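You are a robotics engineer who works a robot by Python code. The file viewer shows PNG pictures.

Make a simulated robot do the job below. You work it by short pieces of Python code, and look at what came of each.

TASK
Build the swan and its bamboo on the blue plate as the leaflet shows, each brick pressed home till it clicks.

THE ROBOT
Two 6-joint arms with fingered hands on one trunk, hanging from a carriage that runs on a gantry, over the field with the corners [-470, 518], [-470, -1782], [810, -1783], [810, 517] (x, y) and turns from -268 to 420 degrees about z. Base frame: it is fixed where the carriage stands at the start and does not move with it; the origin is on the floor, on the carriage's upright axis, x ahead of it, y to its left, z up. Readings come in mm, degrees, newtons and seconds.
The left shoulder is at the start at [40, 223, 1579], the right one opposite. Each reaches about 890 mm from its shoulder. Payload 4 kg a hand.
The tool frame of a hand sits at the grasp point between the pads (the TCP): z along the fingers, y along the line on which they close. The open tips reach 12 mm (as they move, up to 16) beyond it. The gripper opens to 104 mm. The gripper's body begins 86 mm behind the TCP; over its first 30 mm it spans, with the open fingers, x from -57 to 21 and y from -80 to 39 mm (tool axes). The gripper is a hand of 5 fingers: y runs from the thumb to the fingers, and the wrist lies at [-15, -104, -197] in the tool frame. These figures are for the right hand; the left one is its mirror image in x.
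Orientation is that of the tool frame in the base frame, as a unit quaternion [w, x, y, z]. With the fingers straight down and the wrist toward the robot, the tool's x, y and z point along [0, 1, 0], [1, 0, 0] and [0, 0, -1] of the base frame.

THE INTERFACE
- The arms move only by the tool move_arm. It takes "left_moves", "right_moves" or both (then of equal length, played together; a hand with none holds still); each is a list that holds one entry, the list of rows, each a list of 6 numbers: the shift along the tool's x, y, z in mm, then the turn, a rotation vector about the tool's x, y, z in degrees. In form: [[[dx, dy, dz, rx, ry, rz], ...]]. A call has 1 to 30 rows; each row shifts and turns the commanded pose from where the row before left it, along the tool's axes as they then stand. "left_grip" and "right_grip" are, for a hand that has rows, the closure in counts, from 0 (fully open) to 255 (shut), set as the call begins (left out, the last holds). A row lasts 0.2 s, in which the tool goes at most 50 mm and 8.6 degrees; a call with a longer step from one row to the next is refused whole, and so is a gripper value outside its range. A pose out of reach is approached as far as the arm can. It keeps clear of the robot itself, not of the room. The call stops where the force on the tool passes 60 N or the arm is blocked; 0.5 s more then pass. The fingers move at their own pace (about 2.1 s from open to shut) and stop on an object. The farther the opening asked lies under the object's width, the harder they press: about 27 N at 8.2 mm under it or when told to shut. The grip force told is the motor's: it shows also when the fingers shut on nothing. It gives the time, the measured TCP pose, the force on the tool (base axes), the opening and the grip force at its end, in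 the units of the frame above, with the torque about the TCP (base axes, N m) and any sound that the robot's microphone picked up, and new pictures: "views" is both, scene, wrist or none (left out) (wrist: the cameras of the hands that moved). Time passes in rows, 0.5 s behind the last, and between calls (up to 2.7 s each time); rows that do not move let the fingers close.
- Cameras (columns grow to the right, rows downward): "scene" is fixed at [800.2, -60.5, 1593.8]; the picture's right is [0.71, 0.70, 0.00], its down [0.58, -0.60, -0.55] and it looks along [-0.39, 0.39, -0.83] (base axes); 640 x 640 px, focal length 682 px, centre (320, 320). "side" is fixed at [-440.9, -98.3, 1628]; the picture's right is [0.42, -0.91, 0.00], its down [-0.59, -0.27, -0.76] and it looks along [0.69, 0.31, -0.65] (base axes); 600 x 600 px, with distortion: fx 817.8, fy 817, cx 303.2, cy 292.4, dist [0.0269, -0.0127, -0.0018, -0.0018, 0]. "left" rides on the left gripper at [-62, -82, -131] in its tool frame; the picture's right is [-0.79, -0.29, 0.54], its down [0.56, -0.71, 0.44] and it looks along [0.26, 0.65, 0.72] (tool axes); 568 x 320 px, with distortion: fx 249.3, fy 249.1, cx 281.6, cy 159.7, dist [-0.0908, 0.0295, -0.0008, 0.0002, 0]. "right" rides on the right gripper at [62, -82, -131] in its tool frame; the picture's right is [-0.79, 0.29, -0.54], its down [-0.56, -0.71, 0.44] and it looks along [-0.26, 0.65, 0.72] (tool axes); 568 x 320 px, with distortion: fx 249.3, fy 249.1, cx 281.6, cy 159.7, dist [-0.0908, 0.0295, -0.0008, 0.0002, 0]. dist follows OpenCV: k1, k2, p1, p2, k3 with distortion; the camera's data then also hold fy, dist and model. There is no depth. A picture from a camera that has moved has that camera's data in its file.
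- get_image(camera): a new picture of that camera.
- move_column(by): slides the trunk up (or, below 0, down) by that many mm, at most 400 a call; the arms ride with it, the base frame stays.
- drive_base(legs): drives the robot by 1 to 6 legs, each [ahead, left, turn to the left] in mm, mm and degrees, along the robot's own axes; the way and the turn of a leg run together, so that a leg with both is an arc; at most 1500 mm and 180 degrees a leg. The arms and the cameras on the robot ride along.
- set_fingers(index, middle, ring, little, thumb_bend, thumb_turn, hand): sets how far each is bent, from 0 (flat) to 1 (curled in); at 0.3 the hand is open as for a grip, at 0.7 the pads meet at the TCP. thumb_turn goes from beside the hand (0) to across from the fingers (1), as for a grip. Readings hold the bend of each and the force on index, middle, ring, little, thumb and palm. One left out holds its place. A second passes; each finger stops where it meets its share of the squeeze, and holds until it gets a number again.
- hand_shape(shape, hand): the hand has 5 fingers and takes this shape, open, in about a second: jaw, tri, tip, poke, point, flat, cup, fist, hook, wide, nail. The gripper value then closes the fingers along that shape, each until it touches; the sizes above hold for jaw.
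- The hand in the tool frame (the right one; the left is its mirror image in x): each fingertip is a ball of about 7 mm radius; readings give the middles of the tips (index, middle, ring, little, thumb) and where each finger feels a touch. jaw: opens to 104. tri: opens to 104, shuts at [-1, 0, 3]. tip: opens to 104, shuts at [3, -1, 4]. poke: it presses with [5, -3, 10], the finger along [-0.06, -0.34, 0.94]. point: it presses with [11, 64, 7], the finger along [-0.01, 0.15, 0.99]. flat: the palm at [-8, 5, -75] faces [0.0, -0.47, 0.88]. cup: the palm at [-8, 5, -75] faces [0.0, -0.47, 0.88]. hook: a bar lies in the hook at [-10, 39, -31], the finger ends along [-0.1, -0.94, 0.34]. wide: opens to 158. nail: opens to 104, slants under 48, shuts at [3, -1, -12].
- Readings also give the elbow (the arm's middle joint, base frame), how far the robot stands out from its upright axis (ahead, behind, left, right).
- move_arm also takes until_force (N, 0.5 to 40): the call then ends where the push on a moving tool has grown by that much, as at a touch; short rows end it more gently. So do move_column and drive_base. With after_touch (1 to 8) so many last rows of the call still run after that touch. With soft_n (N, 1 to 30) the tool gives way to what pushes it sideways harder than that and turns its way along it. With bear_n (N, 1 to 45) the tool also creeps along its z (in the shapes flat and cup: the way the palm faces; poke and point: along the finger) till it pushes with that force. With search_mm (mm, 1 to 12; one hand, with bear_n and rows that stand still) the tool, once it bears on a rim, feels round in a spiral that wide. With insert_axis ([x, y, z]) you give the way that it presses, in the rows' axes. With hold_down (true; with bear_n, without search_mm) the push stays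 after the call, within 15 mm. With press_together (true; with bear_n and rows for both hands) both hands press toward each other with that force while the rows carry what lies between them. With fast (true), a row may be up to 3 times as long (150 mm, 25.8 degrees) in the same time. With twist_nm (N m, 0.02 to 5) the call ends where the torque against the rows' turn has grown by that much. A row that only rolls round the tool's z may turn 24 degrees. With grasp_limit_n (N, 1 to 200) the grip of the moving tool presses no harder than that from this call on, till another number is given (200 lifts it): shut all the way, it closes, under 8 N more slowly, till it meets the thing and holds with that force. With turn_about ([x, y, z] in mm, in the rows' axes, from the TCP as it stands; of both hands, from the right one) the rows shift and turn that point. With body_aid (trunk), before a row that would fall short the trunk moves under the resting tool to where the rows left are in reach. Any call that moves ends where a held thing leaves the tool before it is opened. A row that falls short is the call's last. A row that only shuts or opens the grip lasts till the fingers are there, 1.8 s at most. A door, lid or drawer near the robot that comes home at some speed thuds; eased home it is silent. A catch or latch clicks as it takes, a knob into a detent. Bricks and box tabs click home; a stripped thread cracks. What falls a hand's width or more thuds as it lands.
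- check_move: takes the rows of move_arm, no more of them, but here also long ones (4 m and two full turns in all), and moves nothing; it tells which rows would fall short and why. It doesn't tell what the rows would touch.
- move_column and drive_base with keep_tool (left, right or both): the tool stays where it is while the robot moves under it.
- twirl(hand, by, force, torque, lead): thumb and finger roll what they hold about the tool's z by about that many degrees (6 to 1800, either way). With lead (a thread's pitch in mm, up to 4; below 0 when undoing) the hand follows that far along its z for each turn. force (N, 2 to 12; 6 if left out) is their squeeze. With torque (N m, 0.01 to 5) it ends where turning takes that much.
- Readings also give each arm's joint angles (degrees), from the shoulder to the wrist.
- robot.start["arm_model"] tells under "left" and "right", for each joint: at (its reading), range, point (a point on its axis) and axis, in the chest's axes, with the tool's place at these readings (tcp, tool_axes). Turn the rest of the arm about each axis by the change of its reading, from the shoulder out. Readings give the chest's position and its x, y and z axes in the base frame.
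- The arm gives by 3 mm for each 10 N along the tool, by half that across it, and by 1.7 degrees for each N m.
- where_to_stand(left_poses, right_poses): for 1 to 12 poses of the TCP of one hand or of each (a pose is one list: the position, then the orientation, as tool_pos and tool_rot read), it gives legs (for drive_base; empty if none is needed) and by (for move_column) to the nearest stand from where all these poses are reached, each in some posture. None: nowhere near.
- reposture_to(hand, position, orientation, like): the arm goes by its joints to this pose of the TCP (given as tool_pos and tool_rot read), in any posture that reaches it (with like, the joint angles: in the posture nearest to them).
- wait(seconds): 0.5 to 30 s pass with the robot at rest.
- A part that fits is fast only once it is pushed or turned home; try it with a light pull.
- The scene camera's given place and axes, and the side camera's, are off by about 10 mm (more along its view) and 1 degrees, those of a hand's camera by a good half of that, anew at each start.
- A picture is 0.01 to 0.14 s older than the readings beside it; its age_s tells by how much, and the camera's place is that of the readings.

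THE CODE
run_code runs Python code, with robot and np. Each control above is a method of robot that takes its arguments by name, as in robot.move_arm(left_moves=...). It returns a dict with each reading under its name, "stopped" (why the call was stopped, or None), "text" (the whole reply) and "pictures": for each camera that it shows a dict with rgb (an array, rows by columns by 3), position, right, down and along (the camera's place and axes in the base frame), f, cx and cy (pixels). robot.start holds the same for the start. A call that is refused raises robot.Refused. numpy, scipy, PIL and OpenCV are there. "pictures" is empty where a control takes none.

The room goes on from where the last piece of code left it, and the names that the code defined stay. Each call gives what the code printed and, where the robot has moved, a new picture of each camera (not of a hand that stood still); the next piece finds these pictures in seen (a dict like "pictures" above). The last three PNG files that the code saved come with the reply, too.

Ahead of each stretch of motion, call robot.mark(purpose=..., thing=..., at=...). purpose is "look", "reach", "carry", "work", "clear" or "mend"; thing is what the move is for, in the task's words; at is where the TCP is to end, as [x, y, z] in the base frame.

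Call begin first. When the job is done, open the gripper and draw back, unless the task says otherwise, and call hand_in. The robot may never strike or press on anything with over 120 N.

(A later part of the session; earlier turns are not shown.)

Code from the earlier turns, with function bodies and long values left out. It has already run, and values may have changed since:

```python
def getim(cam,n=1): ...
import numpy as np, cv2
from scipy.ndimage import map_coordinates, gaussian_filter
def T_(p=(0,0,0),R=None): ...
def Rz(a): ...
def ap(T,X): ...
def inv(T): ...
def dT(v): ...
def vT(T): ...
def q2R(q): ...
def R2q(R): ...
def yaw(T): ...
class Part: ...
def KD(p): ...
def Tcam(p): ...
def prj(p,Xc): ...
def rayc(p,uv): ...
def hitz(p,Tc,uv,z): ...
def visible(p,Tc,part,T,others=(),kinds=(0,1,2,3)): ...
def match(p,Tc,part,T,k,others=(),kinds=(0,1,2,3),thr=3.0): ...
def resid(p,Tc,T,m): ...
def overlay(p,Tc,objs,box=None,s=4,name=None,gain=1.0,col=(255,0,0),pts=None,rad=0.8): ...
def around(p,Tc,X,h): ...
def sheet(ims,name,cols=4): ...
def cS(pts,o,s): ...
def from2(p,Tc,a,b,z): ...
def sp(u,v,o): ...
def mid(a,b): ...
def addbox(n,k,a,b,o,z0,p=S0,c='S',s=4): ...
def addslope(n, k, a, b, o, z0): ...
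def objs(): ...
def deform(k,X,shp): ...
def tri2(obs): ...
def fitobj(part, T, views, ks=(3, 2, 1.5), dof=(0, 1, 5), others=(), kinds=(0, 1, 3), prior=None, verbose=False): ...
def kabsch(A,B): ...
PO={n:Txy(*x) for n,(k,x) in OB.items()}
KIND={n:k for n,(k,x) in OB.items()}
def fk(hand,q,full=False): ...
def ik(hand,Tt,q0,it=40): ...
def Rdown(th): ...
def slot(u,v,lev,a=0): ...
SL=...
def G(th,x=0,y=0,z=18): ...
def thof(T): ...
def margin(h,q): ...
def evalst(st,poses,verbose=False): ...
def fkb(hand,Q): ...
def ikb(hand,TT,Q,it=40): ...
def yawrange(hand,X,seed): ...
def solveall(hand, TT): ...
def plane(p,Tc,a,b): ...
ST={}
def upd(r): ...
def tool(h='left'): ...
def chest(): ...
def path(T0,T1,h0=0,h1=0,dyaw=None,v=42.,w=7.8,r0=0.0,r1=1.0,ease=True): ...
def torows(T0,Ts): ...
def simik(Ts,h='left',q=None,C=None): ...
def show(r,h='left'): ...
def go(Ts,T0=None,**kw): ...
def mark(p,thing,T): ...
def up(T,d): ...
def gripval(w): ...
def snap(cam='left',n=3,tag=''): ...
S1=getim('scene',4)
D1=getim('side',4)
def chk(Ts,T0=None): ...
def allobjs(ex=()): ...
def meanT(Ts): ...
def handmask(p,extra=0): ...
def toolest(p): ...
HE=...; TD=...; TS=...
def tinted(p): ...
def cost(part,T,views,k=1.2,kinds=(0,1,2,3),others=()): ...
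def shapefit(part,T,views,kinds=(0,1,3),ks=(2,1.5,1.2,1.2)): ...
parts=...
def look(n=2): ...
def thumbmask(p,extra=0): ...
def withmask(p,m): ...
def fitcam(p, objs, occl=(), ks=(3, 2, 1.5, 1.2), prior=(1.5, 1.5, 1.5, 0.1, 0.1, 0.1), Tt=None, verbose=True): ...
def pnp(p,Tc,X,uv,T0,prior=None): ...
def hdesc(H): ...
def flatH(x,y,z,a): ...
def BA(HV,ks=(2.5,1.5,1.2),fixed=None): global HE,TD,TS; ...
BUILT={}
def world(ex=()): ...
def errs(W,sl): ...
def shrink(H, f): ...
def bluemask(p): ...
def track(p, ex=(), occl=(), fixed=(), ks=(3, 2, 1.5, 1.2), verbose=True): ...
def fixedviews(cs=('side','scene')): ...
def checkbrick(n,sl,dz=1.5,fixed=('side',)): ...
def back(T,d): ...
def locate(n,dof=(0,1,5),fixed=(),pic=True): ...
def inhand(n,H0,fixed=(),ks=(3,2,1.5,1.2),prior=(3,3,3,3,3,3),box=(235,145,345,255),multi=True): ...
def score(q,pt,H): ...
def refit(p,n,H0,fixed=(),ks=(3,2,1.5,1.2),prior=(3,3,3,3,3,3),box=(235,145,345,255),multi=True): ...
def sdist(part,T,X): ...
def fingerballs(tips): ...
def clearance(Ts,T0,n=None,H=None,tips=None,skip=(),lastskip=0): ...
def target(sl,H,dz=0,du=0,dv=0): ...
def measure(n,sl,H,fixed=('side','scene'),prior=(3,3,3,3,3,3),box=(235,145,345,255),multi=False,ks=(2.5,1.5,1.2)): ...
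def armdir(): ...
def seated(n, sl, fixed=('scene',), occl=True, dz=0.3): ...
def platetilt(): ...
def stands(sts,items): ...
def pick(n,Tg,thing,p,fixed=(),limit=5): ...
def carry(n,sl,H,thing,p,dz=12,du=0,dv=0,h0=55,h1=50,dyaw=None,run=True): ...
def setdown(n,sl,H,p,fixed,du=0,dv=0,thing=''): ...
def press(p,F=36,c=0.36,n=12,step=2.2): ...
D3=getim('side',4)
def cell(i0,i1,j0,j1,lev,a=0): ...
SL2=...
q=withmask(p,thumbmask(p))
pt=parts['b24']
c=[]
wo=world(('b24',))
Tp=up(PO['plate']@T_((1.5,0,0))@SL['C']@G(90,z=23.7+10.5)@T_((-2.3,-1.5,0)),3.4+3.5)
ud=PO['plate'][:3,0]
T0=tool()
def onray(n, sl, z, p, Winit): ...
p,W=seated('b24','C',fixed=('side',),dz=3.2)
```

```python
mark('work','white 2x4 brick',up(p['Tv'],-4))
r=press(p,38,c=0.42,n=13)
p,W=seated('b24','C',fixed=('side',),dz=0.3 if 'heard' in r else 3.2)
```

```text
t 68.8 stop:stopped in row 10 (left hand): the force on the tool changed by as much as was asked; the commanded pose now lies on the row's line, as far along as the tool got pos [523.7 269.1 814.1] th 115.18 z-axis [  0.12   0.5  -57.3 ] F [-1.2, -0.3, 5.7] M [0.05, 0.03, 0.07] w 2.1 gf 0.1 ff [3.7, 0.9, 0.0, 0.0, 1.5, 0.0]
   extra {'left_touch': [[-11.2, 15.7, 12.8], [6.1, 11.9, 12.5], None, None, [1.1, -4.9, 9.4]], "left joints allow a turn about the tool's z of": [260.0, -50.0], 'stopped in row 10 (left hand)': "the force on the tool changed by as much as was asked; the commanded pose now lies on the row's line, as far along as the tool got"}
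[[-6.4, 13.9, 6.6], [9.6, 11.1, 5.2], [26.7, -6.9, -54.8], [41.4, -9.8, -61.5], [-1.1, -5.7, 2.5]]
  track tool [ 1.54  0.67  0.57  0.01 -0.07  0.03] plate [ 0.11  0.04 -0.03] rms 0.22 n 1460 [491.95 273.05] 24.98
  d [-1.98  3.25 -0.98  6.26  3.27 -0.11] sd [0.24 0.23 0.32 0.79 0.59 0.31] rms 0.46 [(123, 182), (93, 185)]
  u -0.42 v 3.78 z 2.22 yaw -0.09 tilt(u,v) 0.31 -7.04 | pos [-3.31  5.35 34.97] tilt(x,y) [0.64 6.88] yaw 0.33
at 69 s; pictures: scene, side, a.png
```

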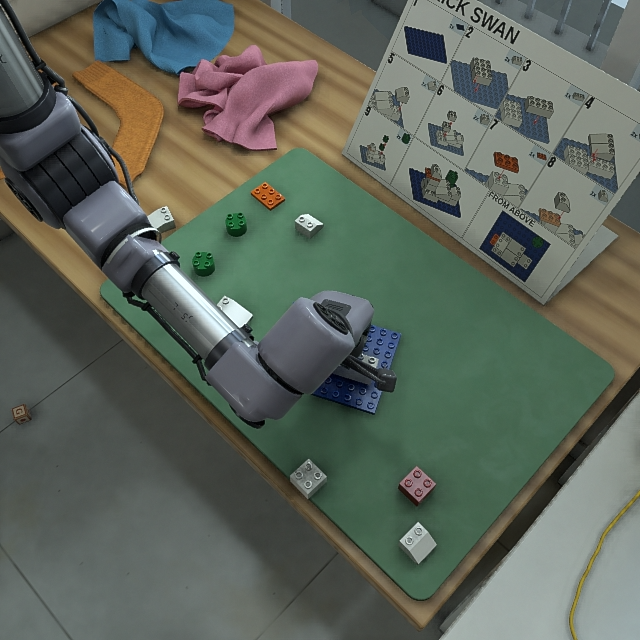

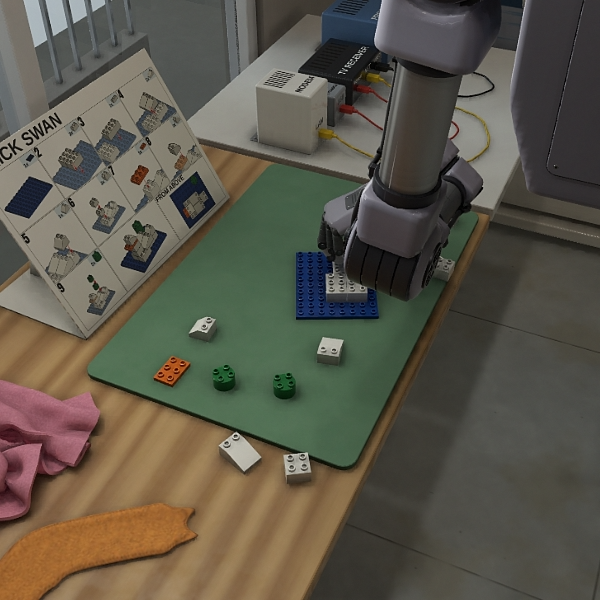

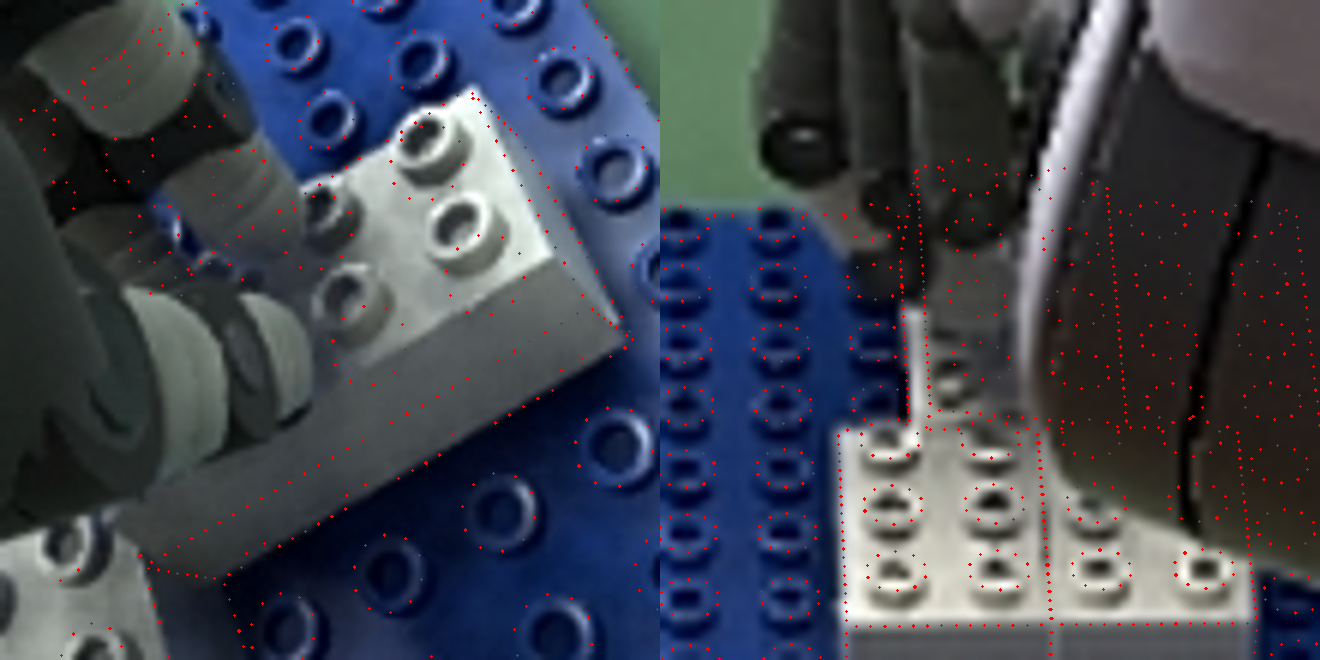

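```python
def search6(p,n,sl,grid,fixed=()):
    pt=parts[KIND[n]]; q=withmask(p,p['mask']); c=[]
    for v in grid:
        Wc=PO['plate']@SL[sl]@dT(np.array(v,float)); c.append((score(q,pt,inv(p['Tv'])@Wc),Wc))
    c.sort(key=lambda t:-t[0]); cand=[]
    for t in c[:6]:
        Wc=fitobj(pt,t[1],[(q,p['Tv']@HE)],ks=(2,1.5,1.2),dof=range(6),prior=(3,3,1.5,4,4,3)); cand.append((score(q,pt,inv(p['Tv'])@Wc),Wc))
    cand.sort(key=lambda t:-t[0])
    for s_,Wc in cand[:3]: print('  %.2f'%s_,errs(Wc,sl))
    return cand[0][1]
W=search6(p,'b24','C',[(du,dv,z,rx,ry,0) for du in(0,1.5) for dv in(-2,-1,0,1,2) for z in(2,3.5,5) for rx in(-20,-15,-10,-5,0) for ry in (0,)])
S3=getim('scene',4); wo=world(('b24',))
sheet([overlay(p,p['Tv']@HE,[(parts['b24'],W)]+wo,(230,150,370,290),6,gain=1.3,rad=1.1),overlay(S3,TS,[(parts['b24'],W)],around(S3,TS,W[:3,3],40),10,gain=1.4,rad=1.1)],'a.png')
```

```text
0.61 u -0.39 v 0.84 z 2.73 yaw 0.25 tilt(u,v) 0.38 14.04
  0.60 u -0.32 v 0.35 z 3.67 yaw 0.29 tilt(u,v) 0.64 14.02
  0.60 u -0.42 v 0.96 z 2.60 yaw 0.27 tilt(u,v) 0.39 13.93
at 69 s; pictures: a.png
```

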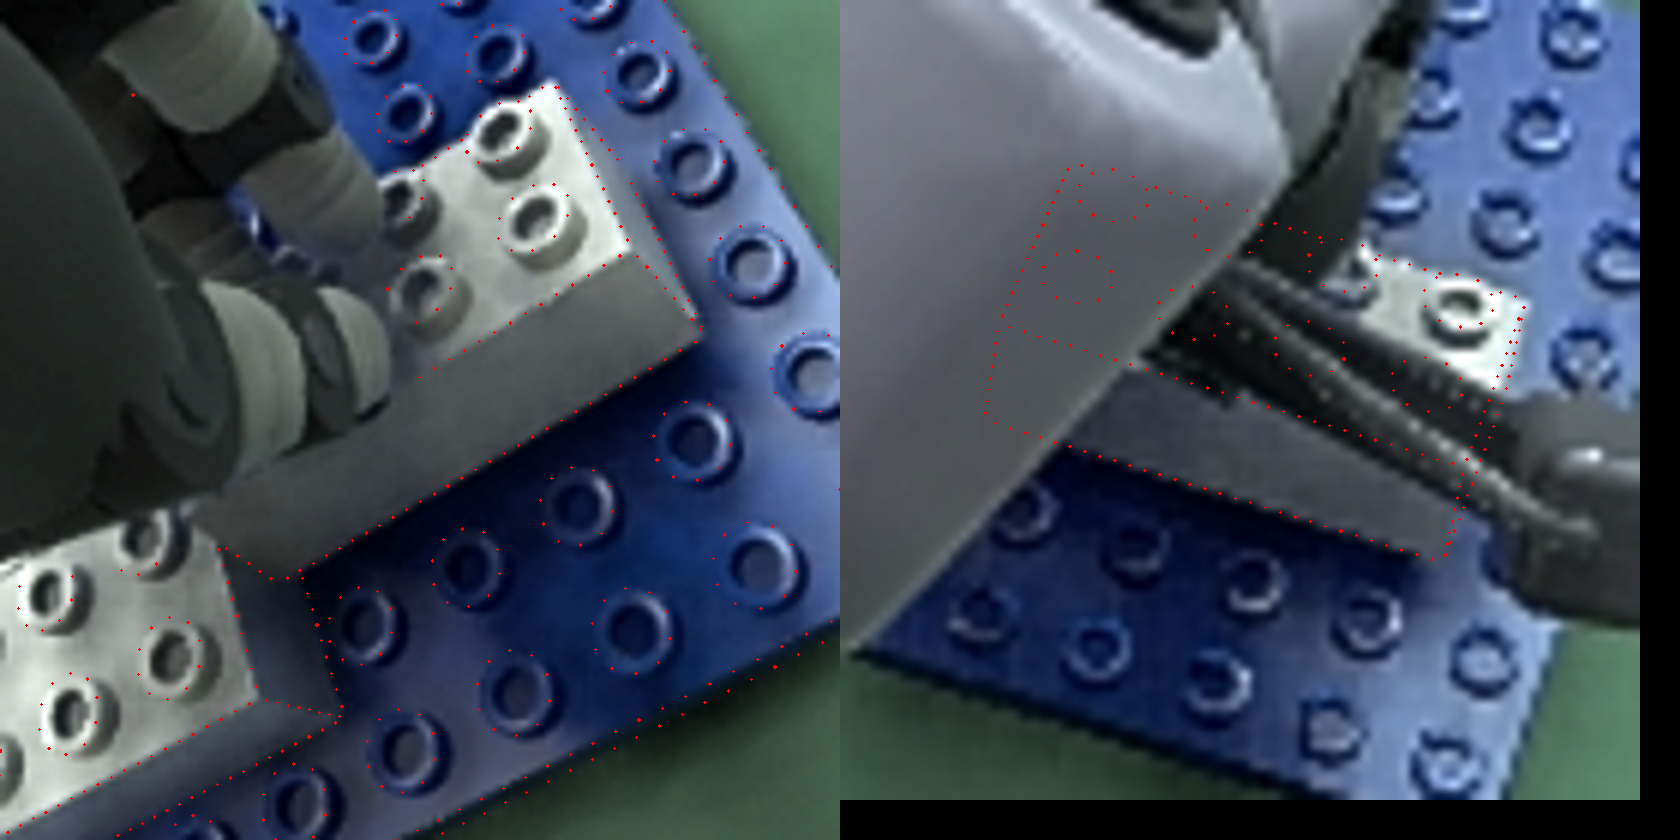

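```python
T0=p['Tv']; mark('mend','white 2x4 brick',up(T0,11))
go([up(T0,4),up(T0,9),up(T0,14)],T0)
p=look(); track(p,ex=('b24',),occl=[(parts['b24'],inv(p['Tt'])@up(PO['plate']@SL['C'],3))],fixed=fixedviews())
W=search6(p,'b24','C',[(du,dv,z,rx,0,0) for du in(0,1.5) for dv in(-2,-1,0,1,2) for z in(2,3.5) for rx in(-15,-10,-5,0)])
S3=getim('scene',4); wo=world(('b24',))
sheet([overlay(p,p['Tv']@HE,[(parts['b24'],W)]+wo,(230,150,370,290),6,gain=1.3,rad=1.1),overlay(S3,TS,[(parts['b24'],W)],around(S3,TS,W[:3,3],40),10,gain=1.4,rad=1.1)],'a.png')
```

```text
t 69.8 stop:None pos [525.  269.5 825.8] th 115.18 z-axis [ -0.11  -0.02 -57.3 ] F [-0.4, 0.4, -1.0] M [0.0, -0.01, 0.01] w 3.5 gf 0.1 ff [0.0, 0.0, 0.1, 0.0, 0.0, 0.1]
   extra {"left joints allow a turn about the tool's z of": [250.0, -40.0]}
  track tool [ 0.68 -0.05  0.07 -0.01 -0.03  0.01] plate [-0.03  0.01  0.03] rms 0.21 n 1478 [491.91 273.06] 25.01
  0.62 u -0.42 v 0.58 z 2.41 yaw 0.20 tilt(u,v) 0.34 10.14
  0.61 u -0.33 v 0.22 z 3.10 yaw 0.18 tilt(u,v) 0.44 10.24
  0.61 u -0.35 v 0.30 z 3.02 yaw 0.20 tilt(u,v) 0.44 10.15
at 70 s; pictures: scene, left, side, a.png
```

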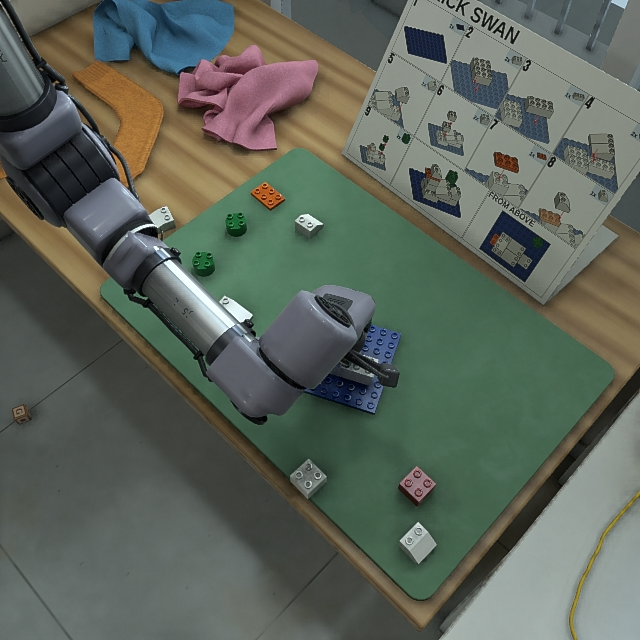

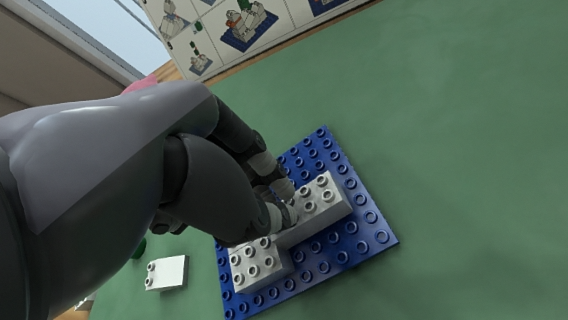

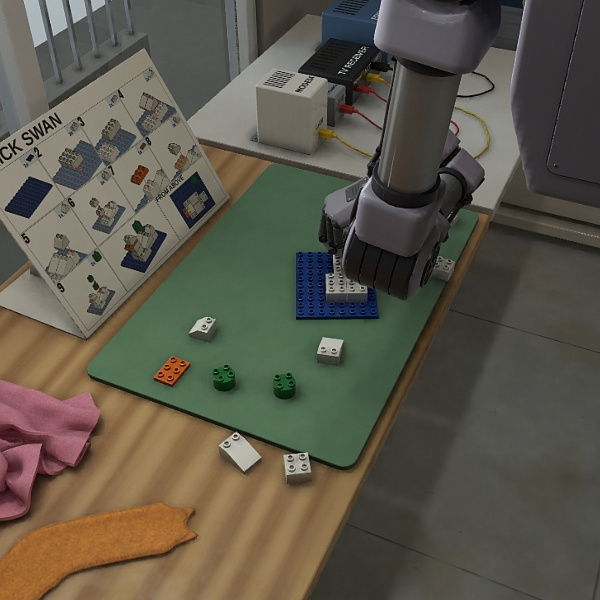

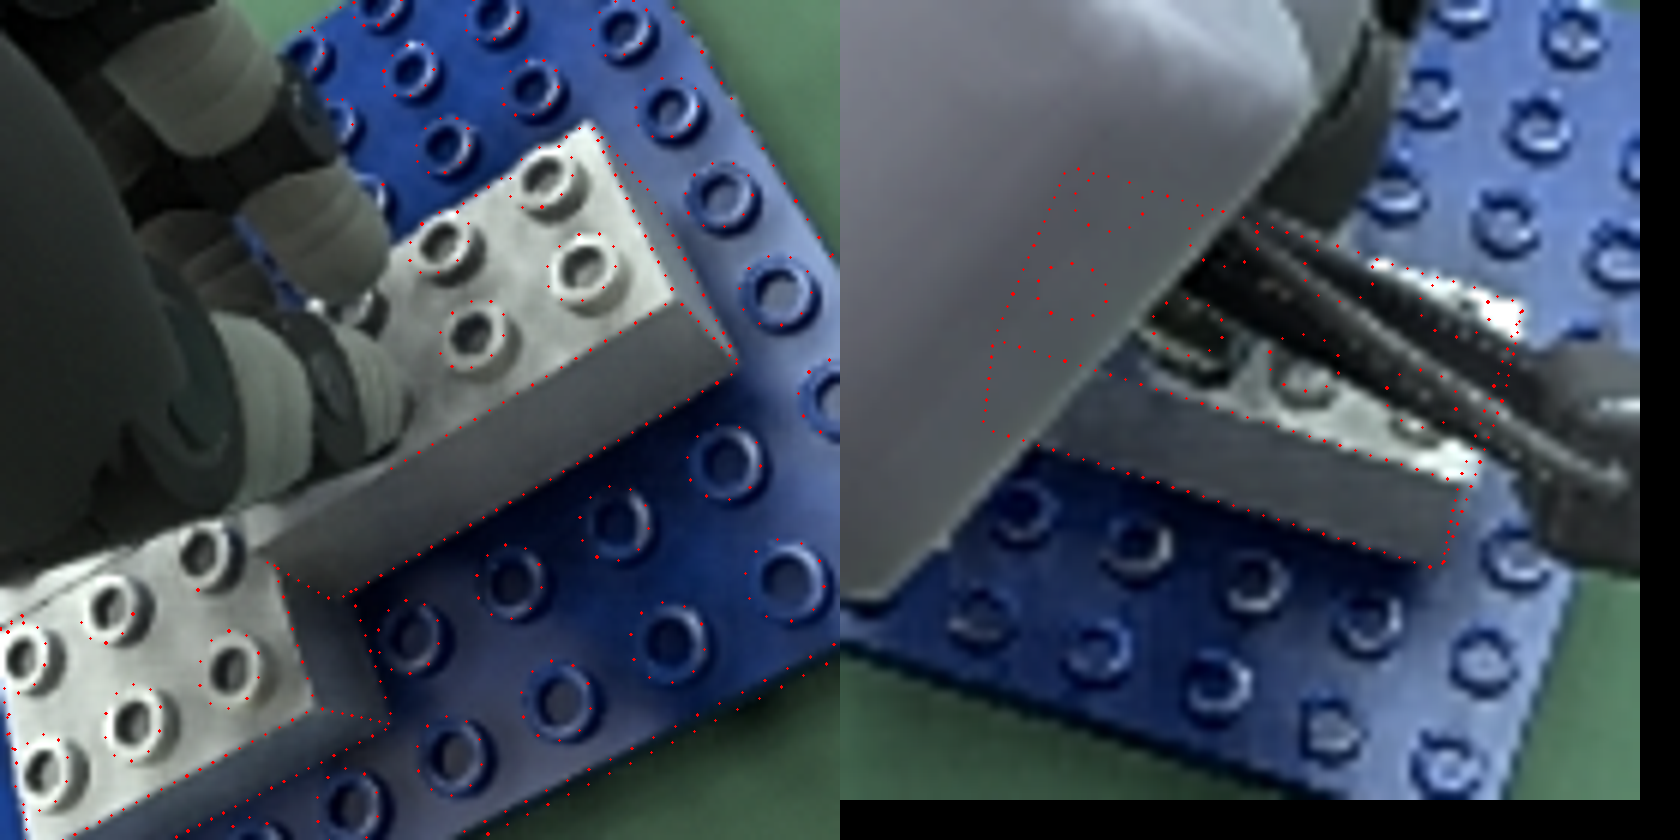

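```python
Tp=PO['plate']@SL['C']@T_((0,-7.0,0))@G(90,z=23.7+10.5)@T_((-2.3,-6.8,0))
mark('work','white 2x4 brick',Tp)
go(path(p['Tv'],up(Tp,8.5),v=4,ease=False),p['Tv'],left_grip=255); print(ST['left_fingertips'])
T0=tool(); d=armdir()
Ts=[up(T0,-2.2),up(T0,-4.4)]+[T_(-d*0.3*2.2*k+[0,0,-4.4-2.2*k])@T0 for k in range(1,14)]
r=go(Ts,T0,until_force=36); print(ST['left_fingertips'])
p,W=seated('b24','C',fixed=('scene',),dz=0.3 if 'heard' in r else 2)
```

```text
t 71.1 stop:None pos [535.8 261.3 819.5] th 114.71 z-axis [  0.19  -0.31 -57.3 ] F [-0.1, -0.2, -0.6] M [0.0, -0.03, 0.0] w 0.0 gf 26.9 ff [0.0, 0.0, 0.1, 0.0, 0.1, 0.0]
   extra {"left joints allow a turn about the tool's z of": [260.0, -40.0]}
[[-6.2, 4.4, 3.3], [9.8, 1.0, 2.9], [25.2, -7.4, -61.4], [41.7, -9.4, -65.9], [1.4, -1.0, 1.3]]
t 74.7 stop:stopped in row 15 (left hand): the force on the tool changed by as much as was asked; the commanded pose now lies on the row's line, as far along as the tool got pos [535.6 255.6 803.7] th 114.60 z-axis [  0.9    0.2  -57.29] F [0.8, -2.9, 3.8] M [-0.01, 0.05, -0.01] w 0.0 gf 26.9 ff [0.1, 0.0, 0.0, 0.1, 0.1, 0.1]
   extra {"left joints allow a turn about the tool's z of": [280.0, -60.0], 'heard': 'click', 'stopped in row 15 (left hand)': "the force on the tool changed by as much as was asked; the commanded pose now lies on the row's line, as far along as the tool got"}
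[[-6.0, 2.6, 3.7], [9.3, -0.2, 1.3], [26.6, -5.2, -65.3], [42.8, -6.8, -70.1], [0.7, -3.0, 2.0]]
  track tool [-1.39  0.36  0.09  0.01 -0.47  0.04] plate [-2.72  0.24 -0.33] rms 0.45 n 1114 [489.2 273.3] 24.68
  d [ 0.75 -0.46  0.99  1.28  0.35  2.86] sd [0.46 0.66 1.07 0.96 0.72 0.38] rms 0.51 [(82, 139), (148, 232)]
  u 0.49 v -0.73 z 1.29 yaw 2.86 tilt(u,v) -0.19 -1.31 | pos [ 1.9  18.04 25.76] tilt(x,y) [1.13 1.63] yaw -3.06
at 75 s; pictures: scene, left, side, a.png
```

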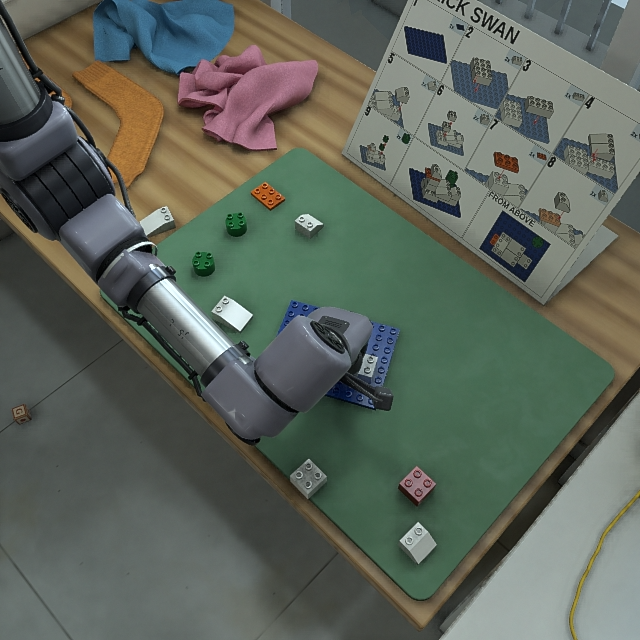

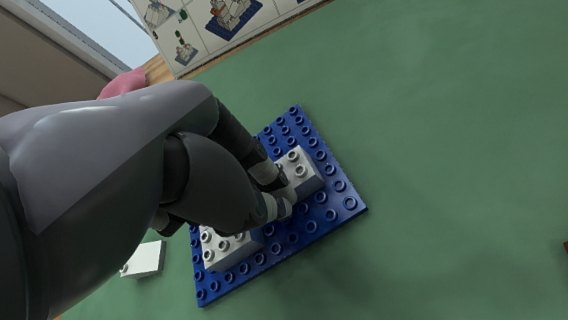

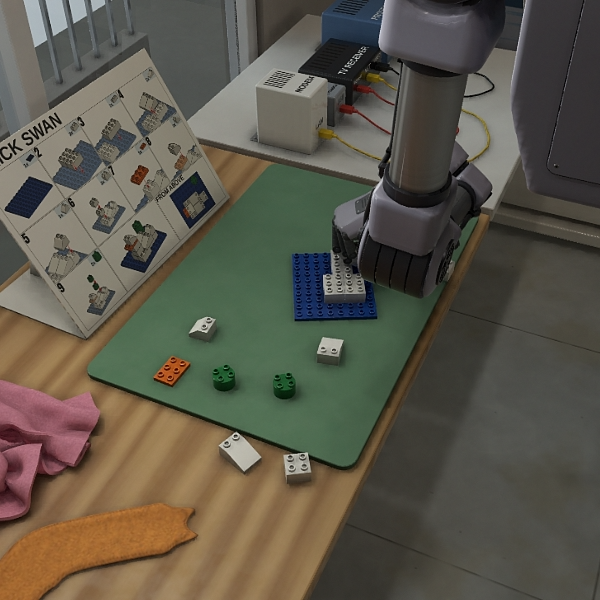

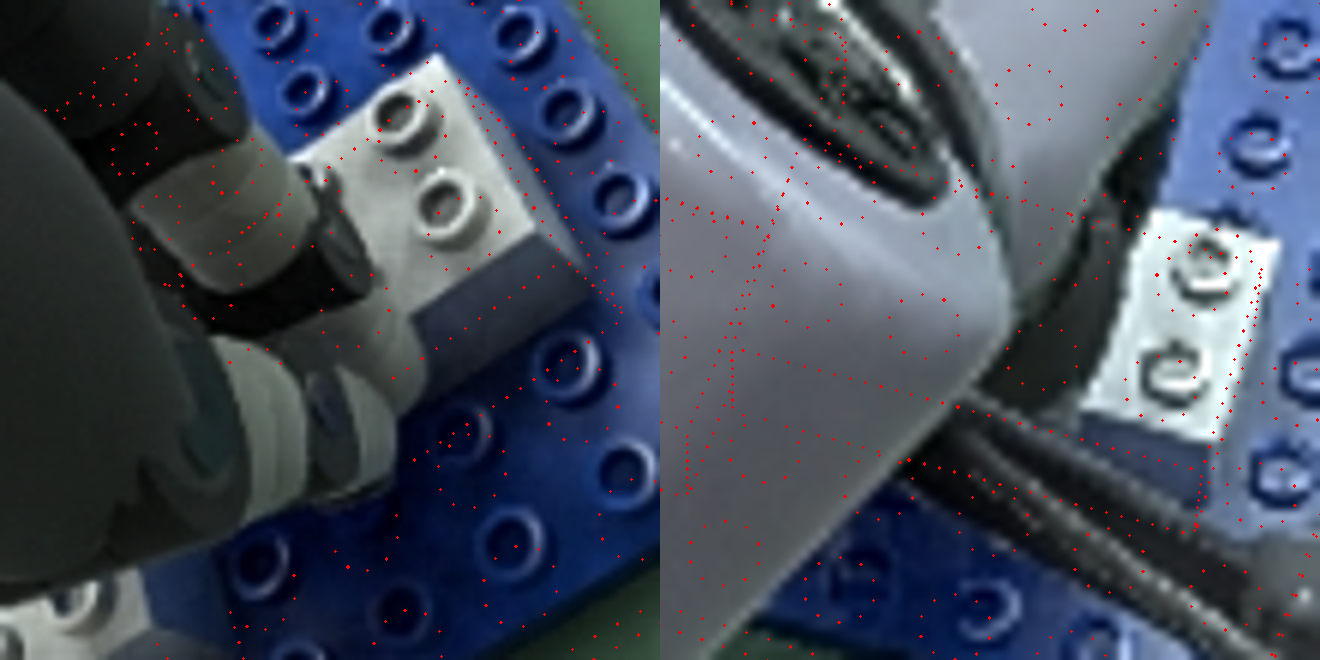

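```python
T0=tool(); mark('clear','white 2x4 brick',up(T0,40))
vd=PO['plate'][:3,1]
go([T_(-vd*0.7+[0,0,4])@T0,T_(-vd*1.5+[0,0,12])@T0,T_(-vd*1.5+[0,0,28])@T0,T_(-vd*1.5+[0,0,45])@T0],T0)
def findplate(rng=9):
    fv=fixedviews(); P0=PO['plate']; pp=parts['plate']; c=[]
    for a,_ in fv: a['mask']=None
    edge=pp.P[pp.K==0]
    def blue(a):
        im=a['rgb'].astype(float); return cv2.GaussianBlur(((im[...,2]>1.2*im[...,0]+8)&(im[...,2]>im[...,1]+8)).astype(np.float32),(0,0),0.7)
    Bs=[blue(a) for a,_ in fv]; inn=edge*[1-2.5/80,1-2.5/64,1]; out=edge*[1+5/80,1+5/64,1]
    for dx in np.arange(-rng,rng+.1,1.5):
        for dy in np.arange(-rng,rng+.1,1.5):
            for da in np.arange(-5,5.1,1.25):
                Pc=T_(P0[:3,3]+[dx,dy,0],Rz(da)@P0[:3,:3]); s_=0
                for (a,Tc),Bm in zip(fv,Bs):
                    for X,sg in((inn,1),(out,-2)):
                        uv=prj(a,ap(inv(Tc)@Pc,X)); s_+=sg*map_coordinates(Bm,[uv[:,1],uv[:,0]],order=1).sum()
                c.append((s_,dx,dy,da,Pc))
    c.sort(key=lambda t:-t[0]); print('  findplate',[np.round(t[:4],1) for t in c[:2]]); PO['plate']=c[0][4]
findplate()
p,W=seated('b24','C',fixed=('side','scene'))
```

```text
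t 76.2 stop:None pos [535.5 255.2 845.9] th 114.60 z-axis [  0.9    0.2  -57.29] F [-0.3, 0.1, -0.7] M [0.04, 0.0, -0.03] w 0.0 gf 27.1 ff [0.0, 0.1, 0.0, 0.1, 0.0, 0.0]
   extra {"left joints allow a turn about the tool's z of": [250.0, -30.0]}
  findplate [array([196.1,  -3. ,   3. ,   2.5]), array([195.7,  -3. ,   3. ,   1.2])]
  track tool [ 0.35  0.47 -0.06 -0.02 -0.    0.03] plate [ 1.54  0.53 -0.35] rms 0.21 n 1496 [487.73 276.84] 26.83
  d [-0.22  0.24 -0.48 -0.04  0.19 -0.17] sd [0.18 0.17 0.19 0.41 0.45 0.24] rms 0.29 [(166, 181), (177, 179), (153, 236)]
  u -0.09 v 0.31 z -0.18 yaw -0.17 tilt(u,v) 0.19 -0.05 | pos [ 3.35 25.6  69.47] tilt(x,y) [1.08 0.22] yaw -2.06
at 78 s; pictures: scene, left, side, a.png
```

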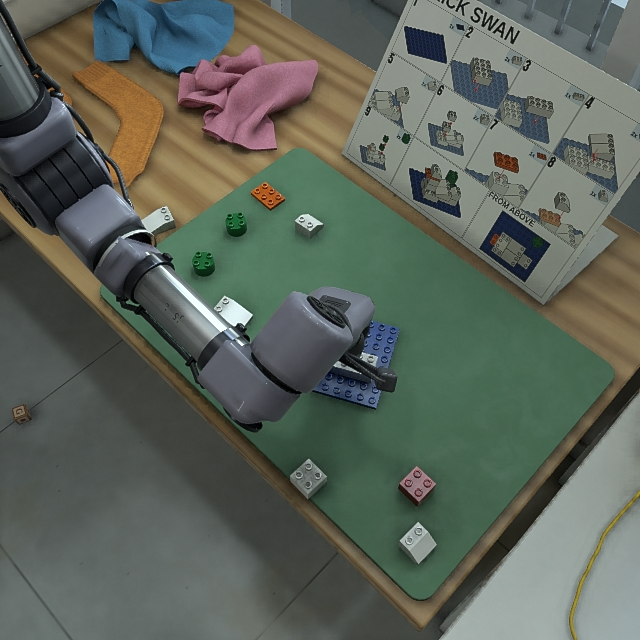

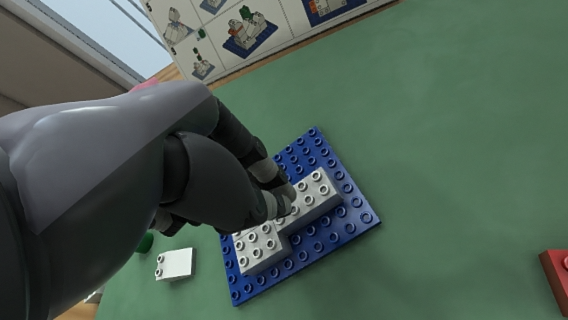

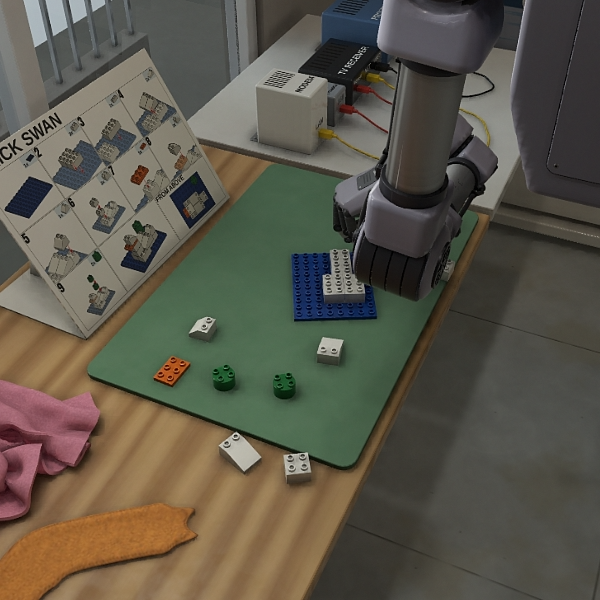

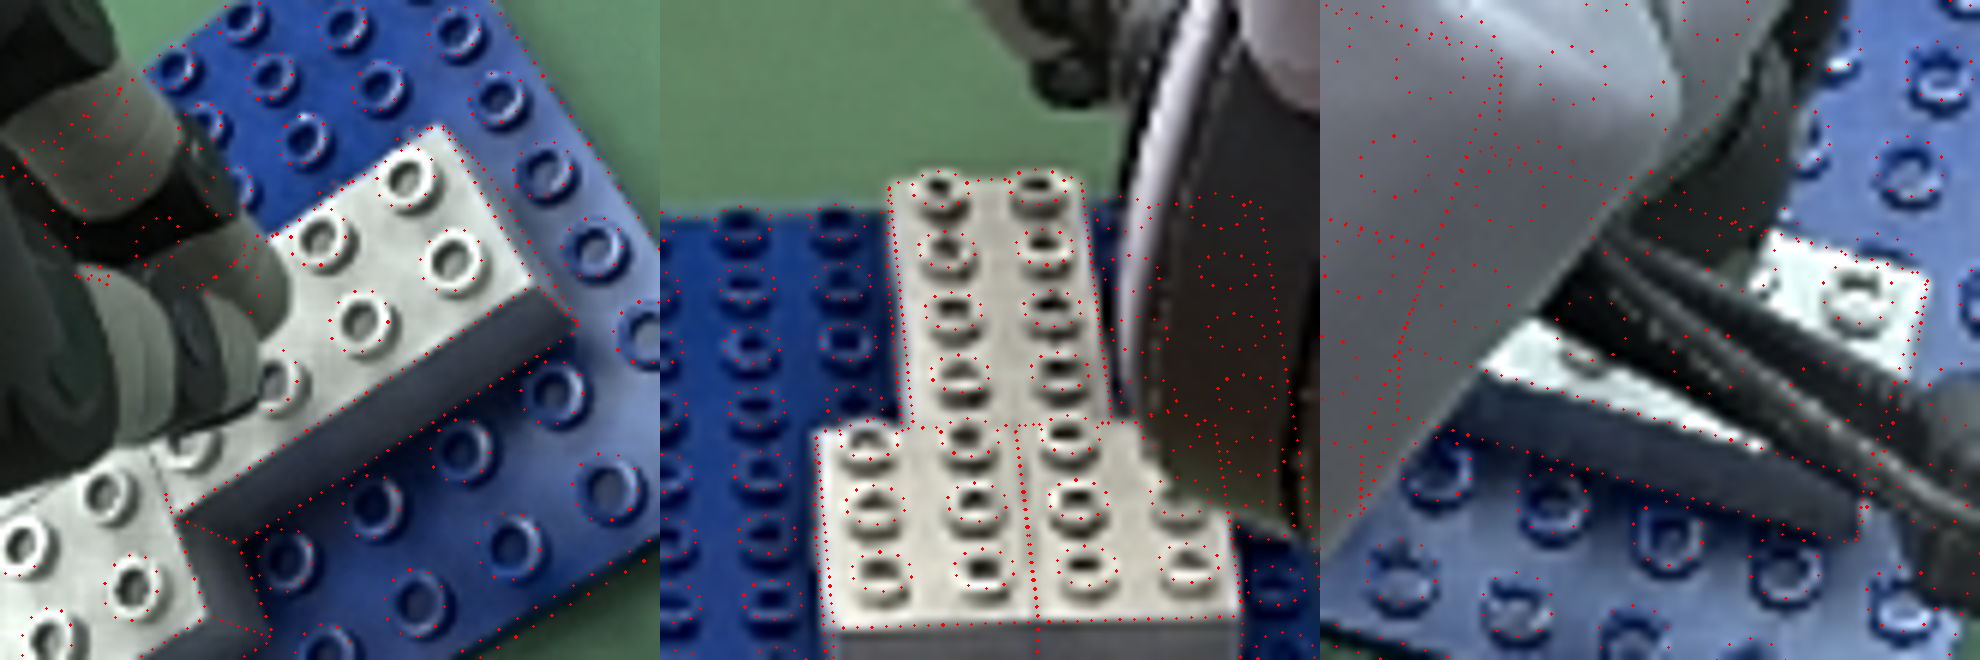

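```python
BUILT['C']='b24'
def reach(n,Tg,thing,p,w,hov=40,h0=25,h1=25,dyaw=None,dof=(0,1,5)):
    T0=p['Tv'] if p is not None else tool()
    Ts=path(T0,back(Tg,hov),h0,h1,dyaw=dyaw); clearance(Ts,T0,tips=[[-8,w/2+7,4],[10,w/2+7,4],0,0,[0,-w/2-7,3]])
    if not chk(Ts,T0): return None,None
    mark('reach',thing,Tg); go(Ts,T0,left_grip=gripval(w)); print(ST['left_fingertips'])
    p,W=locate(n,dof=dof,fixed=[(S1,TS),(D1,TD)]); PO[n]=W; return p,W
GW=G(-90,x=9.5,z=16.7)@T_((0,0.7,0))
p,W=reach('s23a',PO['s23a']@GW,'first wing slope',p,47,h0=10)
```

```text
clearance (fingers, load): {}
  rows 6 every row is in reach
  ik: end [-39.  -2. 109. -38. -82. 112.] err 0.0 step 7 margin 15 q6min 82
t 81.5 stop:None pos [340.1 221.4 827. ] th 103.33 z-axis [  0.    0.  -57.3] F [-0.5, -0.3, -0.7] M [0.01, -0.01, 0.01] w 46.7 gf 0.2 ff [0.1, 0.0, 0.0, 0.0, 0.0, 0.1]
   extra {"left joints allow a turn about the tool's z of": [100.0, -50.0]}
[[-7.8, 30.9, 4.1], [9.8, 29.5, 3.8], [26.4, -7.2, -55.6], [41.7, -9.0, -61.3], [-0.6, -31.3, 2.8]]
  cam d [-0.71  0.79  0.41 -0.04  0.02  0.07] sd [0.06 0.05 0.08 0.04 0.02 0.02] rms 0.25 n 1773
  d [-0.3   0.19  0.  ] sd [0.08 0.06 0.23] rms 0.27 [(120, 129), (142, 154), (138, 153)]
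  in tool: pos [-9.16 -3.   57.57] tilt(x,y) [0.13 0.09] yaw 0.01
at 82 s; pictures: scene, left, side, a.png
```

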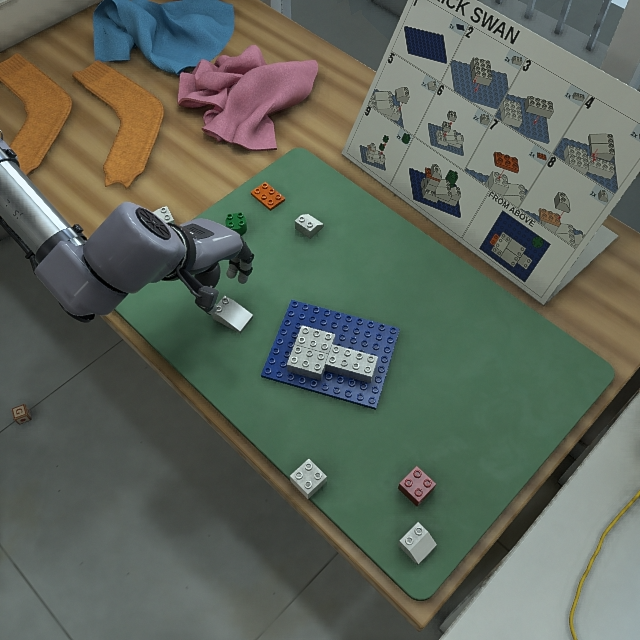

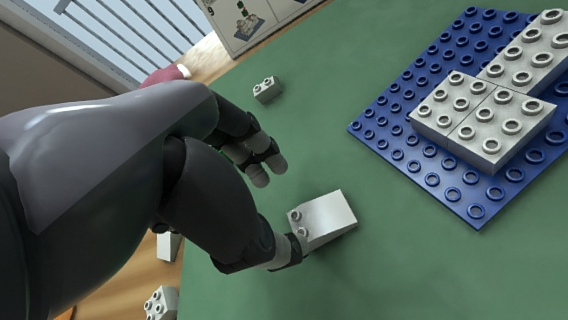

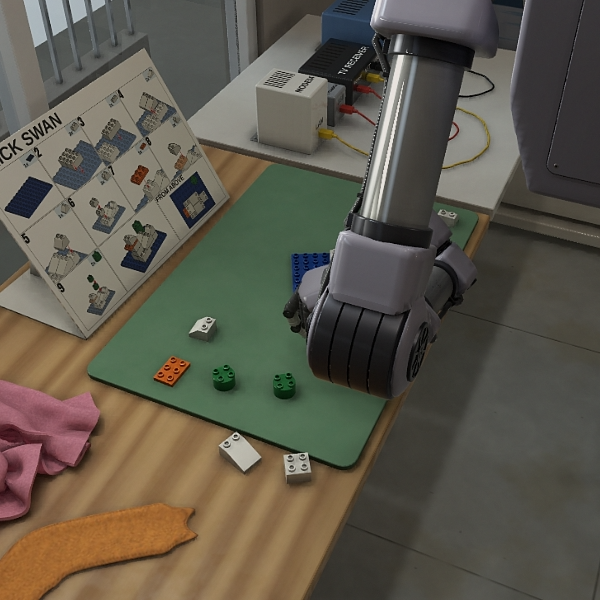

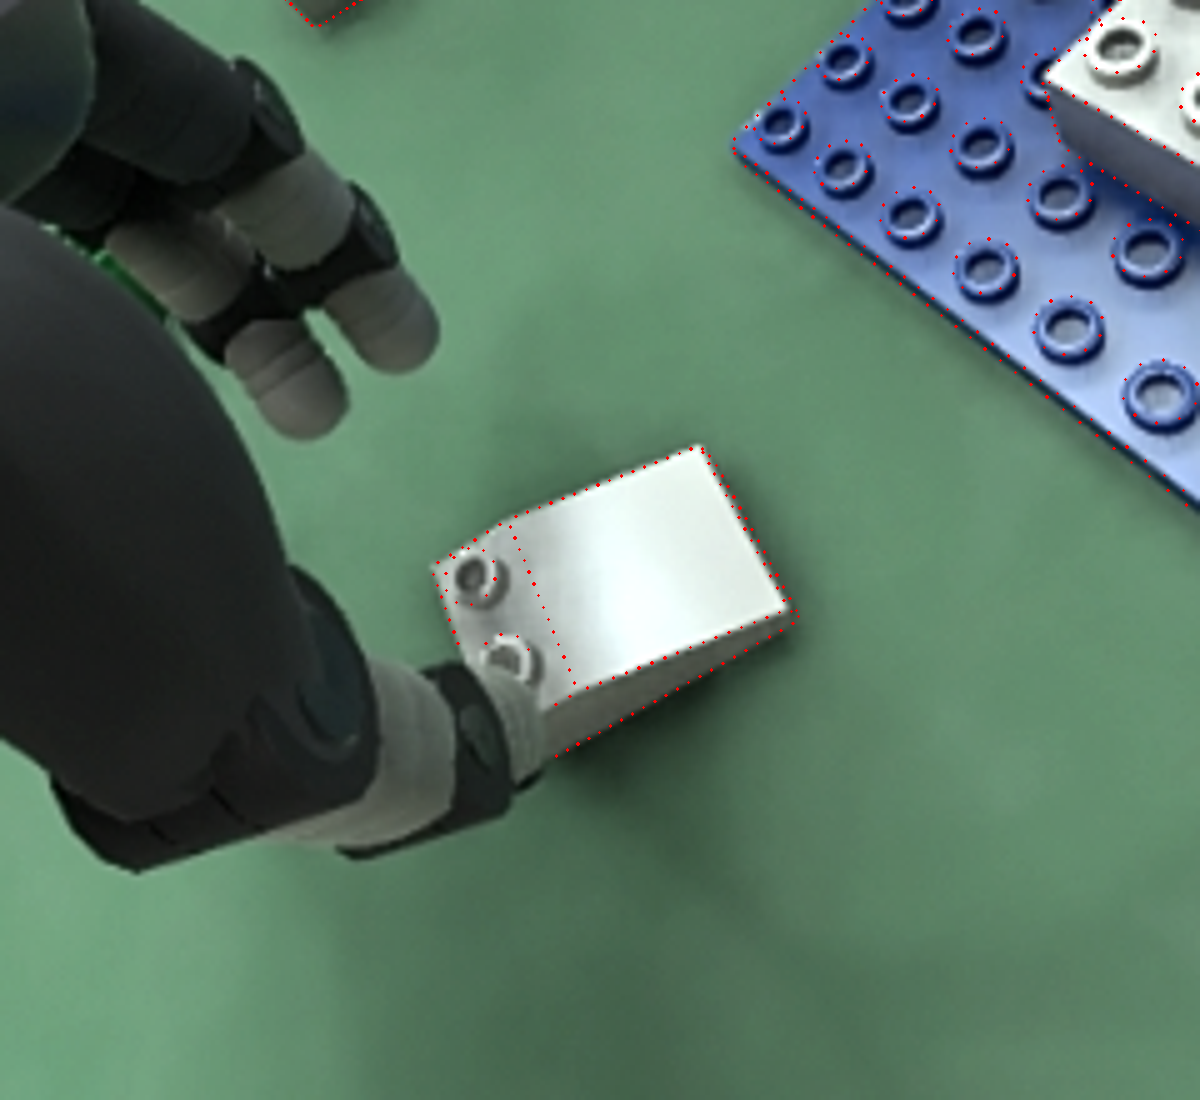

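```python
GW=G(-90,x=9.0,z=16.3)@T_((0,0.7,0))
p,H=pick('s23a',PO['s23a']@GW,'first wing slope',p)
```

```text
t 82.7 stop:None pos [339.5 217.6 788.6] th 103.44 z-axis [  0.    0.  -57.3] F [-0.1, 0.5, 0.0] M [-0.02, -0.03, -0.03] w 46.7 gf 0.1 ff [0.0, 0.0, 0.0, 0.1, 0.0, 0.0]
   extra {"left joints allow a turn about the tool's z of": [90.0, -60.0]}
t 84.4 stop:None pos [339.6 217.6 788.6] th 103.44 z-axis [  0.    0.  -57.3] F [-0.1, -1.2, -1.4] M [-0.03, 0.01, -0.03] w 27.6 gf 5.3 ff [2.6, 2.5, 0.0, 0.0, 5.3, 0.0]
   extra {'left_mean force': [0.02, -0.18, -0.12], 'left_touch': [[-7.2, 13.9, 4.4], [9.8, 13.2, 3.0], None, None, [0.3, -17.7, 3.4]], 'right_mean force': [0.14, 0.01, -0.01], "left joints allow a turn about the tool's z of": [90.0, -60.0]}
[[-7.0, 19.4, 3.8], [9.7, 18.8, 4.4], [25.8, -6.8, -61.0], [42.1, -8.9, -65.8], [-0.1, -23.7, 3.3]]
  cam d [ 0.33  0.29  0.22 -0.11 -0.14  0.03] sd [0.05 0.06 0.08 0.04 0.03 0.02] rms 0.26 n 1209
  before grip pos [-9.2   1.44 17.72] tilt(x,y) [0.08 0.18] yaw 0.03
  scores [0.55, 0.55, 0.48, 0.4]
  d [-0.22  0.18 -0.27  0.    0.49  0.  ] sd [0.32 0.47 0.71 0.61 0.87 0.52] rms 0.32 [(102, 109)]
  pos [-8.61 -1.13 18.18] tilt(x,y) [1.44 0.18] yaw -3.31
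at 84 s; pictures: scene, left, side, a.png
```

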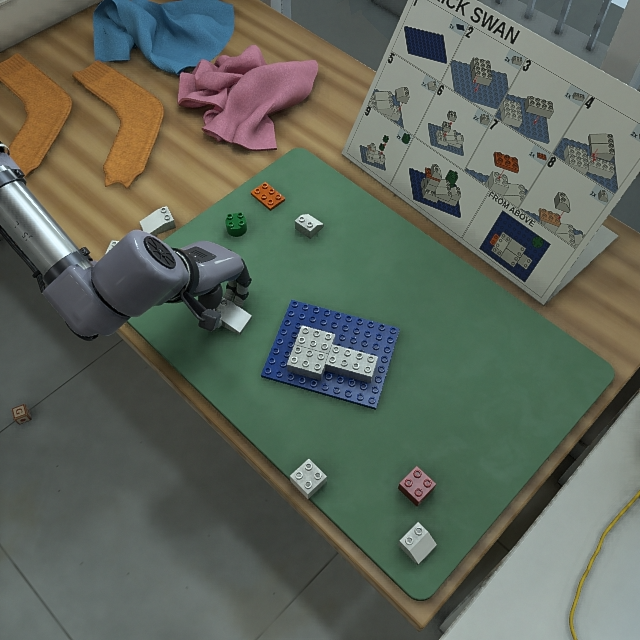

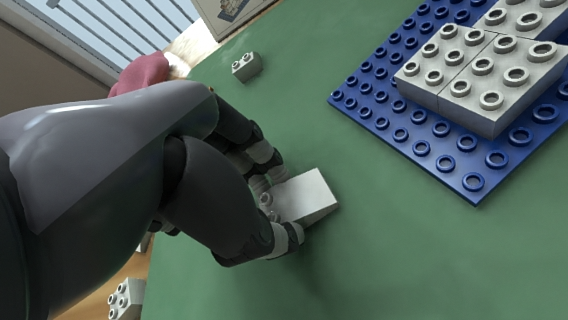

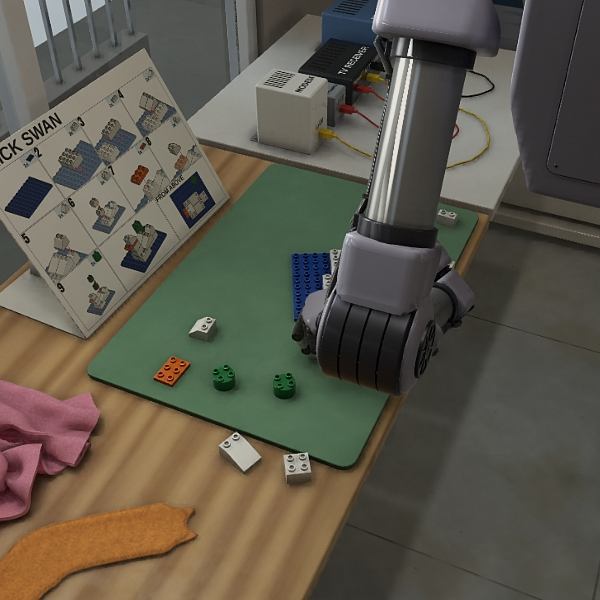

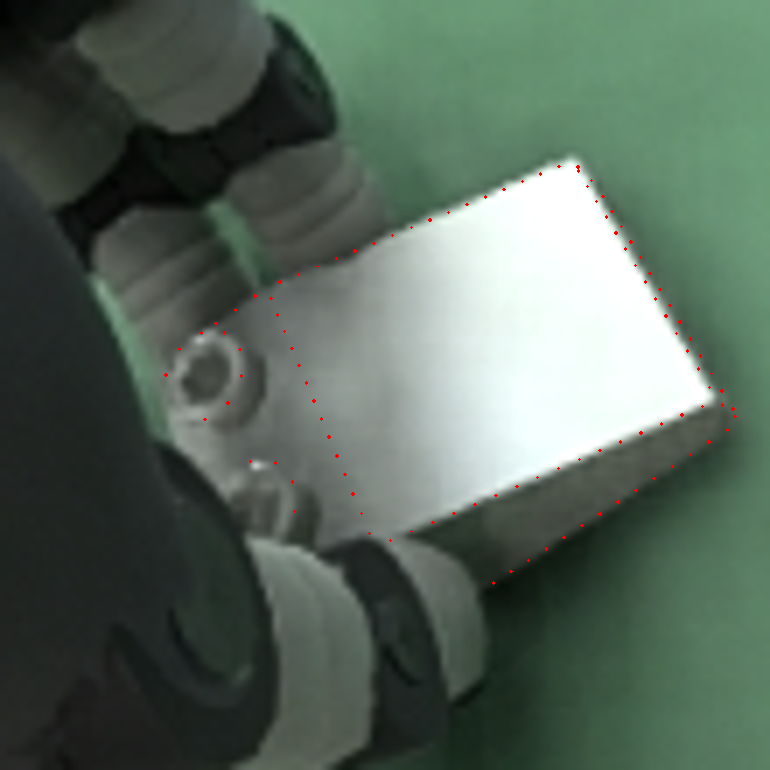

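```python
H=shrink(T_((-0.2,-0.3,-0.45))@H,0.3)
dy=(thof(target('Wf',H))-thof(p['Tv'])); print(dy)
if carry('s23a','Wf',H,'first wing slope',p,dz=13,h0=95,h1=45,dyaw=dy):
    p,Hn,W=measure('s23a','Wf',H,fixed=('side',))
```

```text
-169.8493778118841
  clearance (fingers, load): {'b23a': (20.9, 9.1), 'b23b': (18.7, 9.2), 'b24': (14.7, 9.1)}
  rows 25 every row is in reach
  ik: end [-19.  46.  92.  84. -61. -81.] err 0.0 step 16 margin 15 q6min 23
t 89.9 stop:None pos [502.3 282.7 827.1] th -66.57 z-axis [ -0.94   0.04 -57.29] F [-1.1, 0.5, -0.2] M [-0.03, 0.01, -0.01] w 20.9 gf 27.2 ff [13.7, 12.6, 0.1, 0.1, 26.2, 0.0]
   extra {'left_touch': [[-7.0, 14.2, 3.2], [10.1, 12.7, 4.1], None, None, [0.0, -17.2, 3.4]], "left joints allow a turn about the tool's z of": [70.0, -220.0]}
[[-7.0, 19.4, 3.8], [10.0, 17.4, 3.7], [27.7, -4.3, -65.3], [42.9, -6.7, -69.7], [-0.3, -22.2, 2.5]]
  track tool [ 0.35 -0.57 -0.05 -0.03  0.05  0.01] plate [ 0.08  0.05 -0.03] rms 0.22 n 2006 [487.81 276.89] 26.80
  d [-0.31  0.15  0.77  1.1  -0.28  1.06] sd [0.18 0.19 0.3  0.5  0.72 0.41] rms 0.38 [(95, 107), (131, 146)]
  u -0.21 v -0.71 z 13.66 yaw 0.91 tilt(u,v) -0.40 -1.35 | pos [-9.29 -1.73 16.97] tilt(x,y) [ 1.11 -0.85] yaw -4.37
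at 90 s; pictures: scene, left, side, a.png
```

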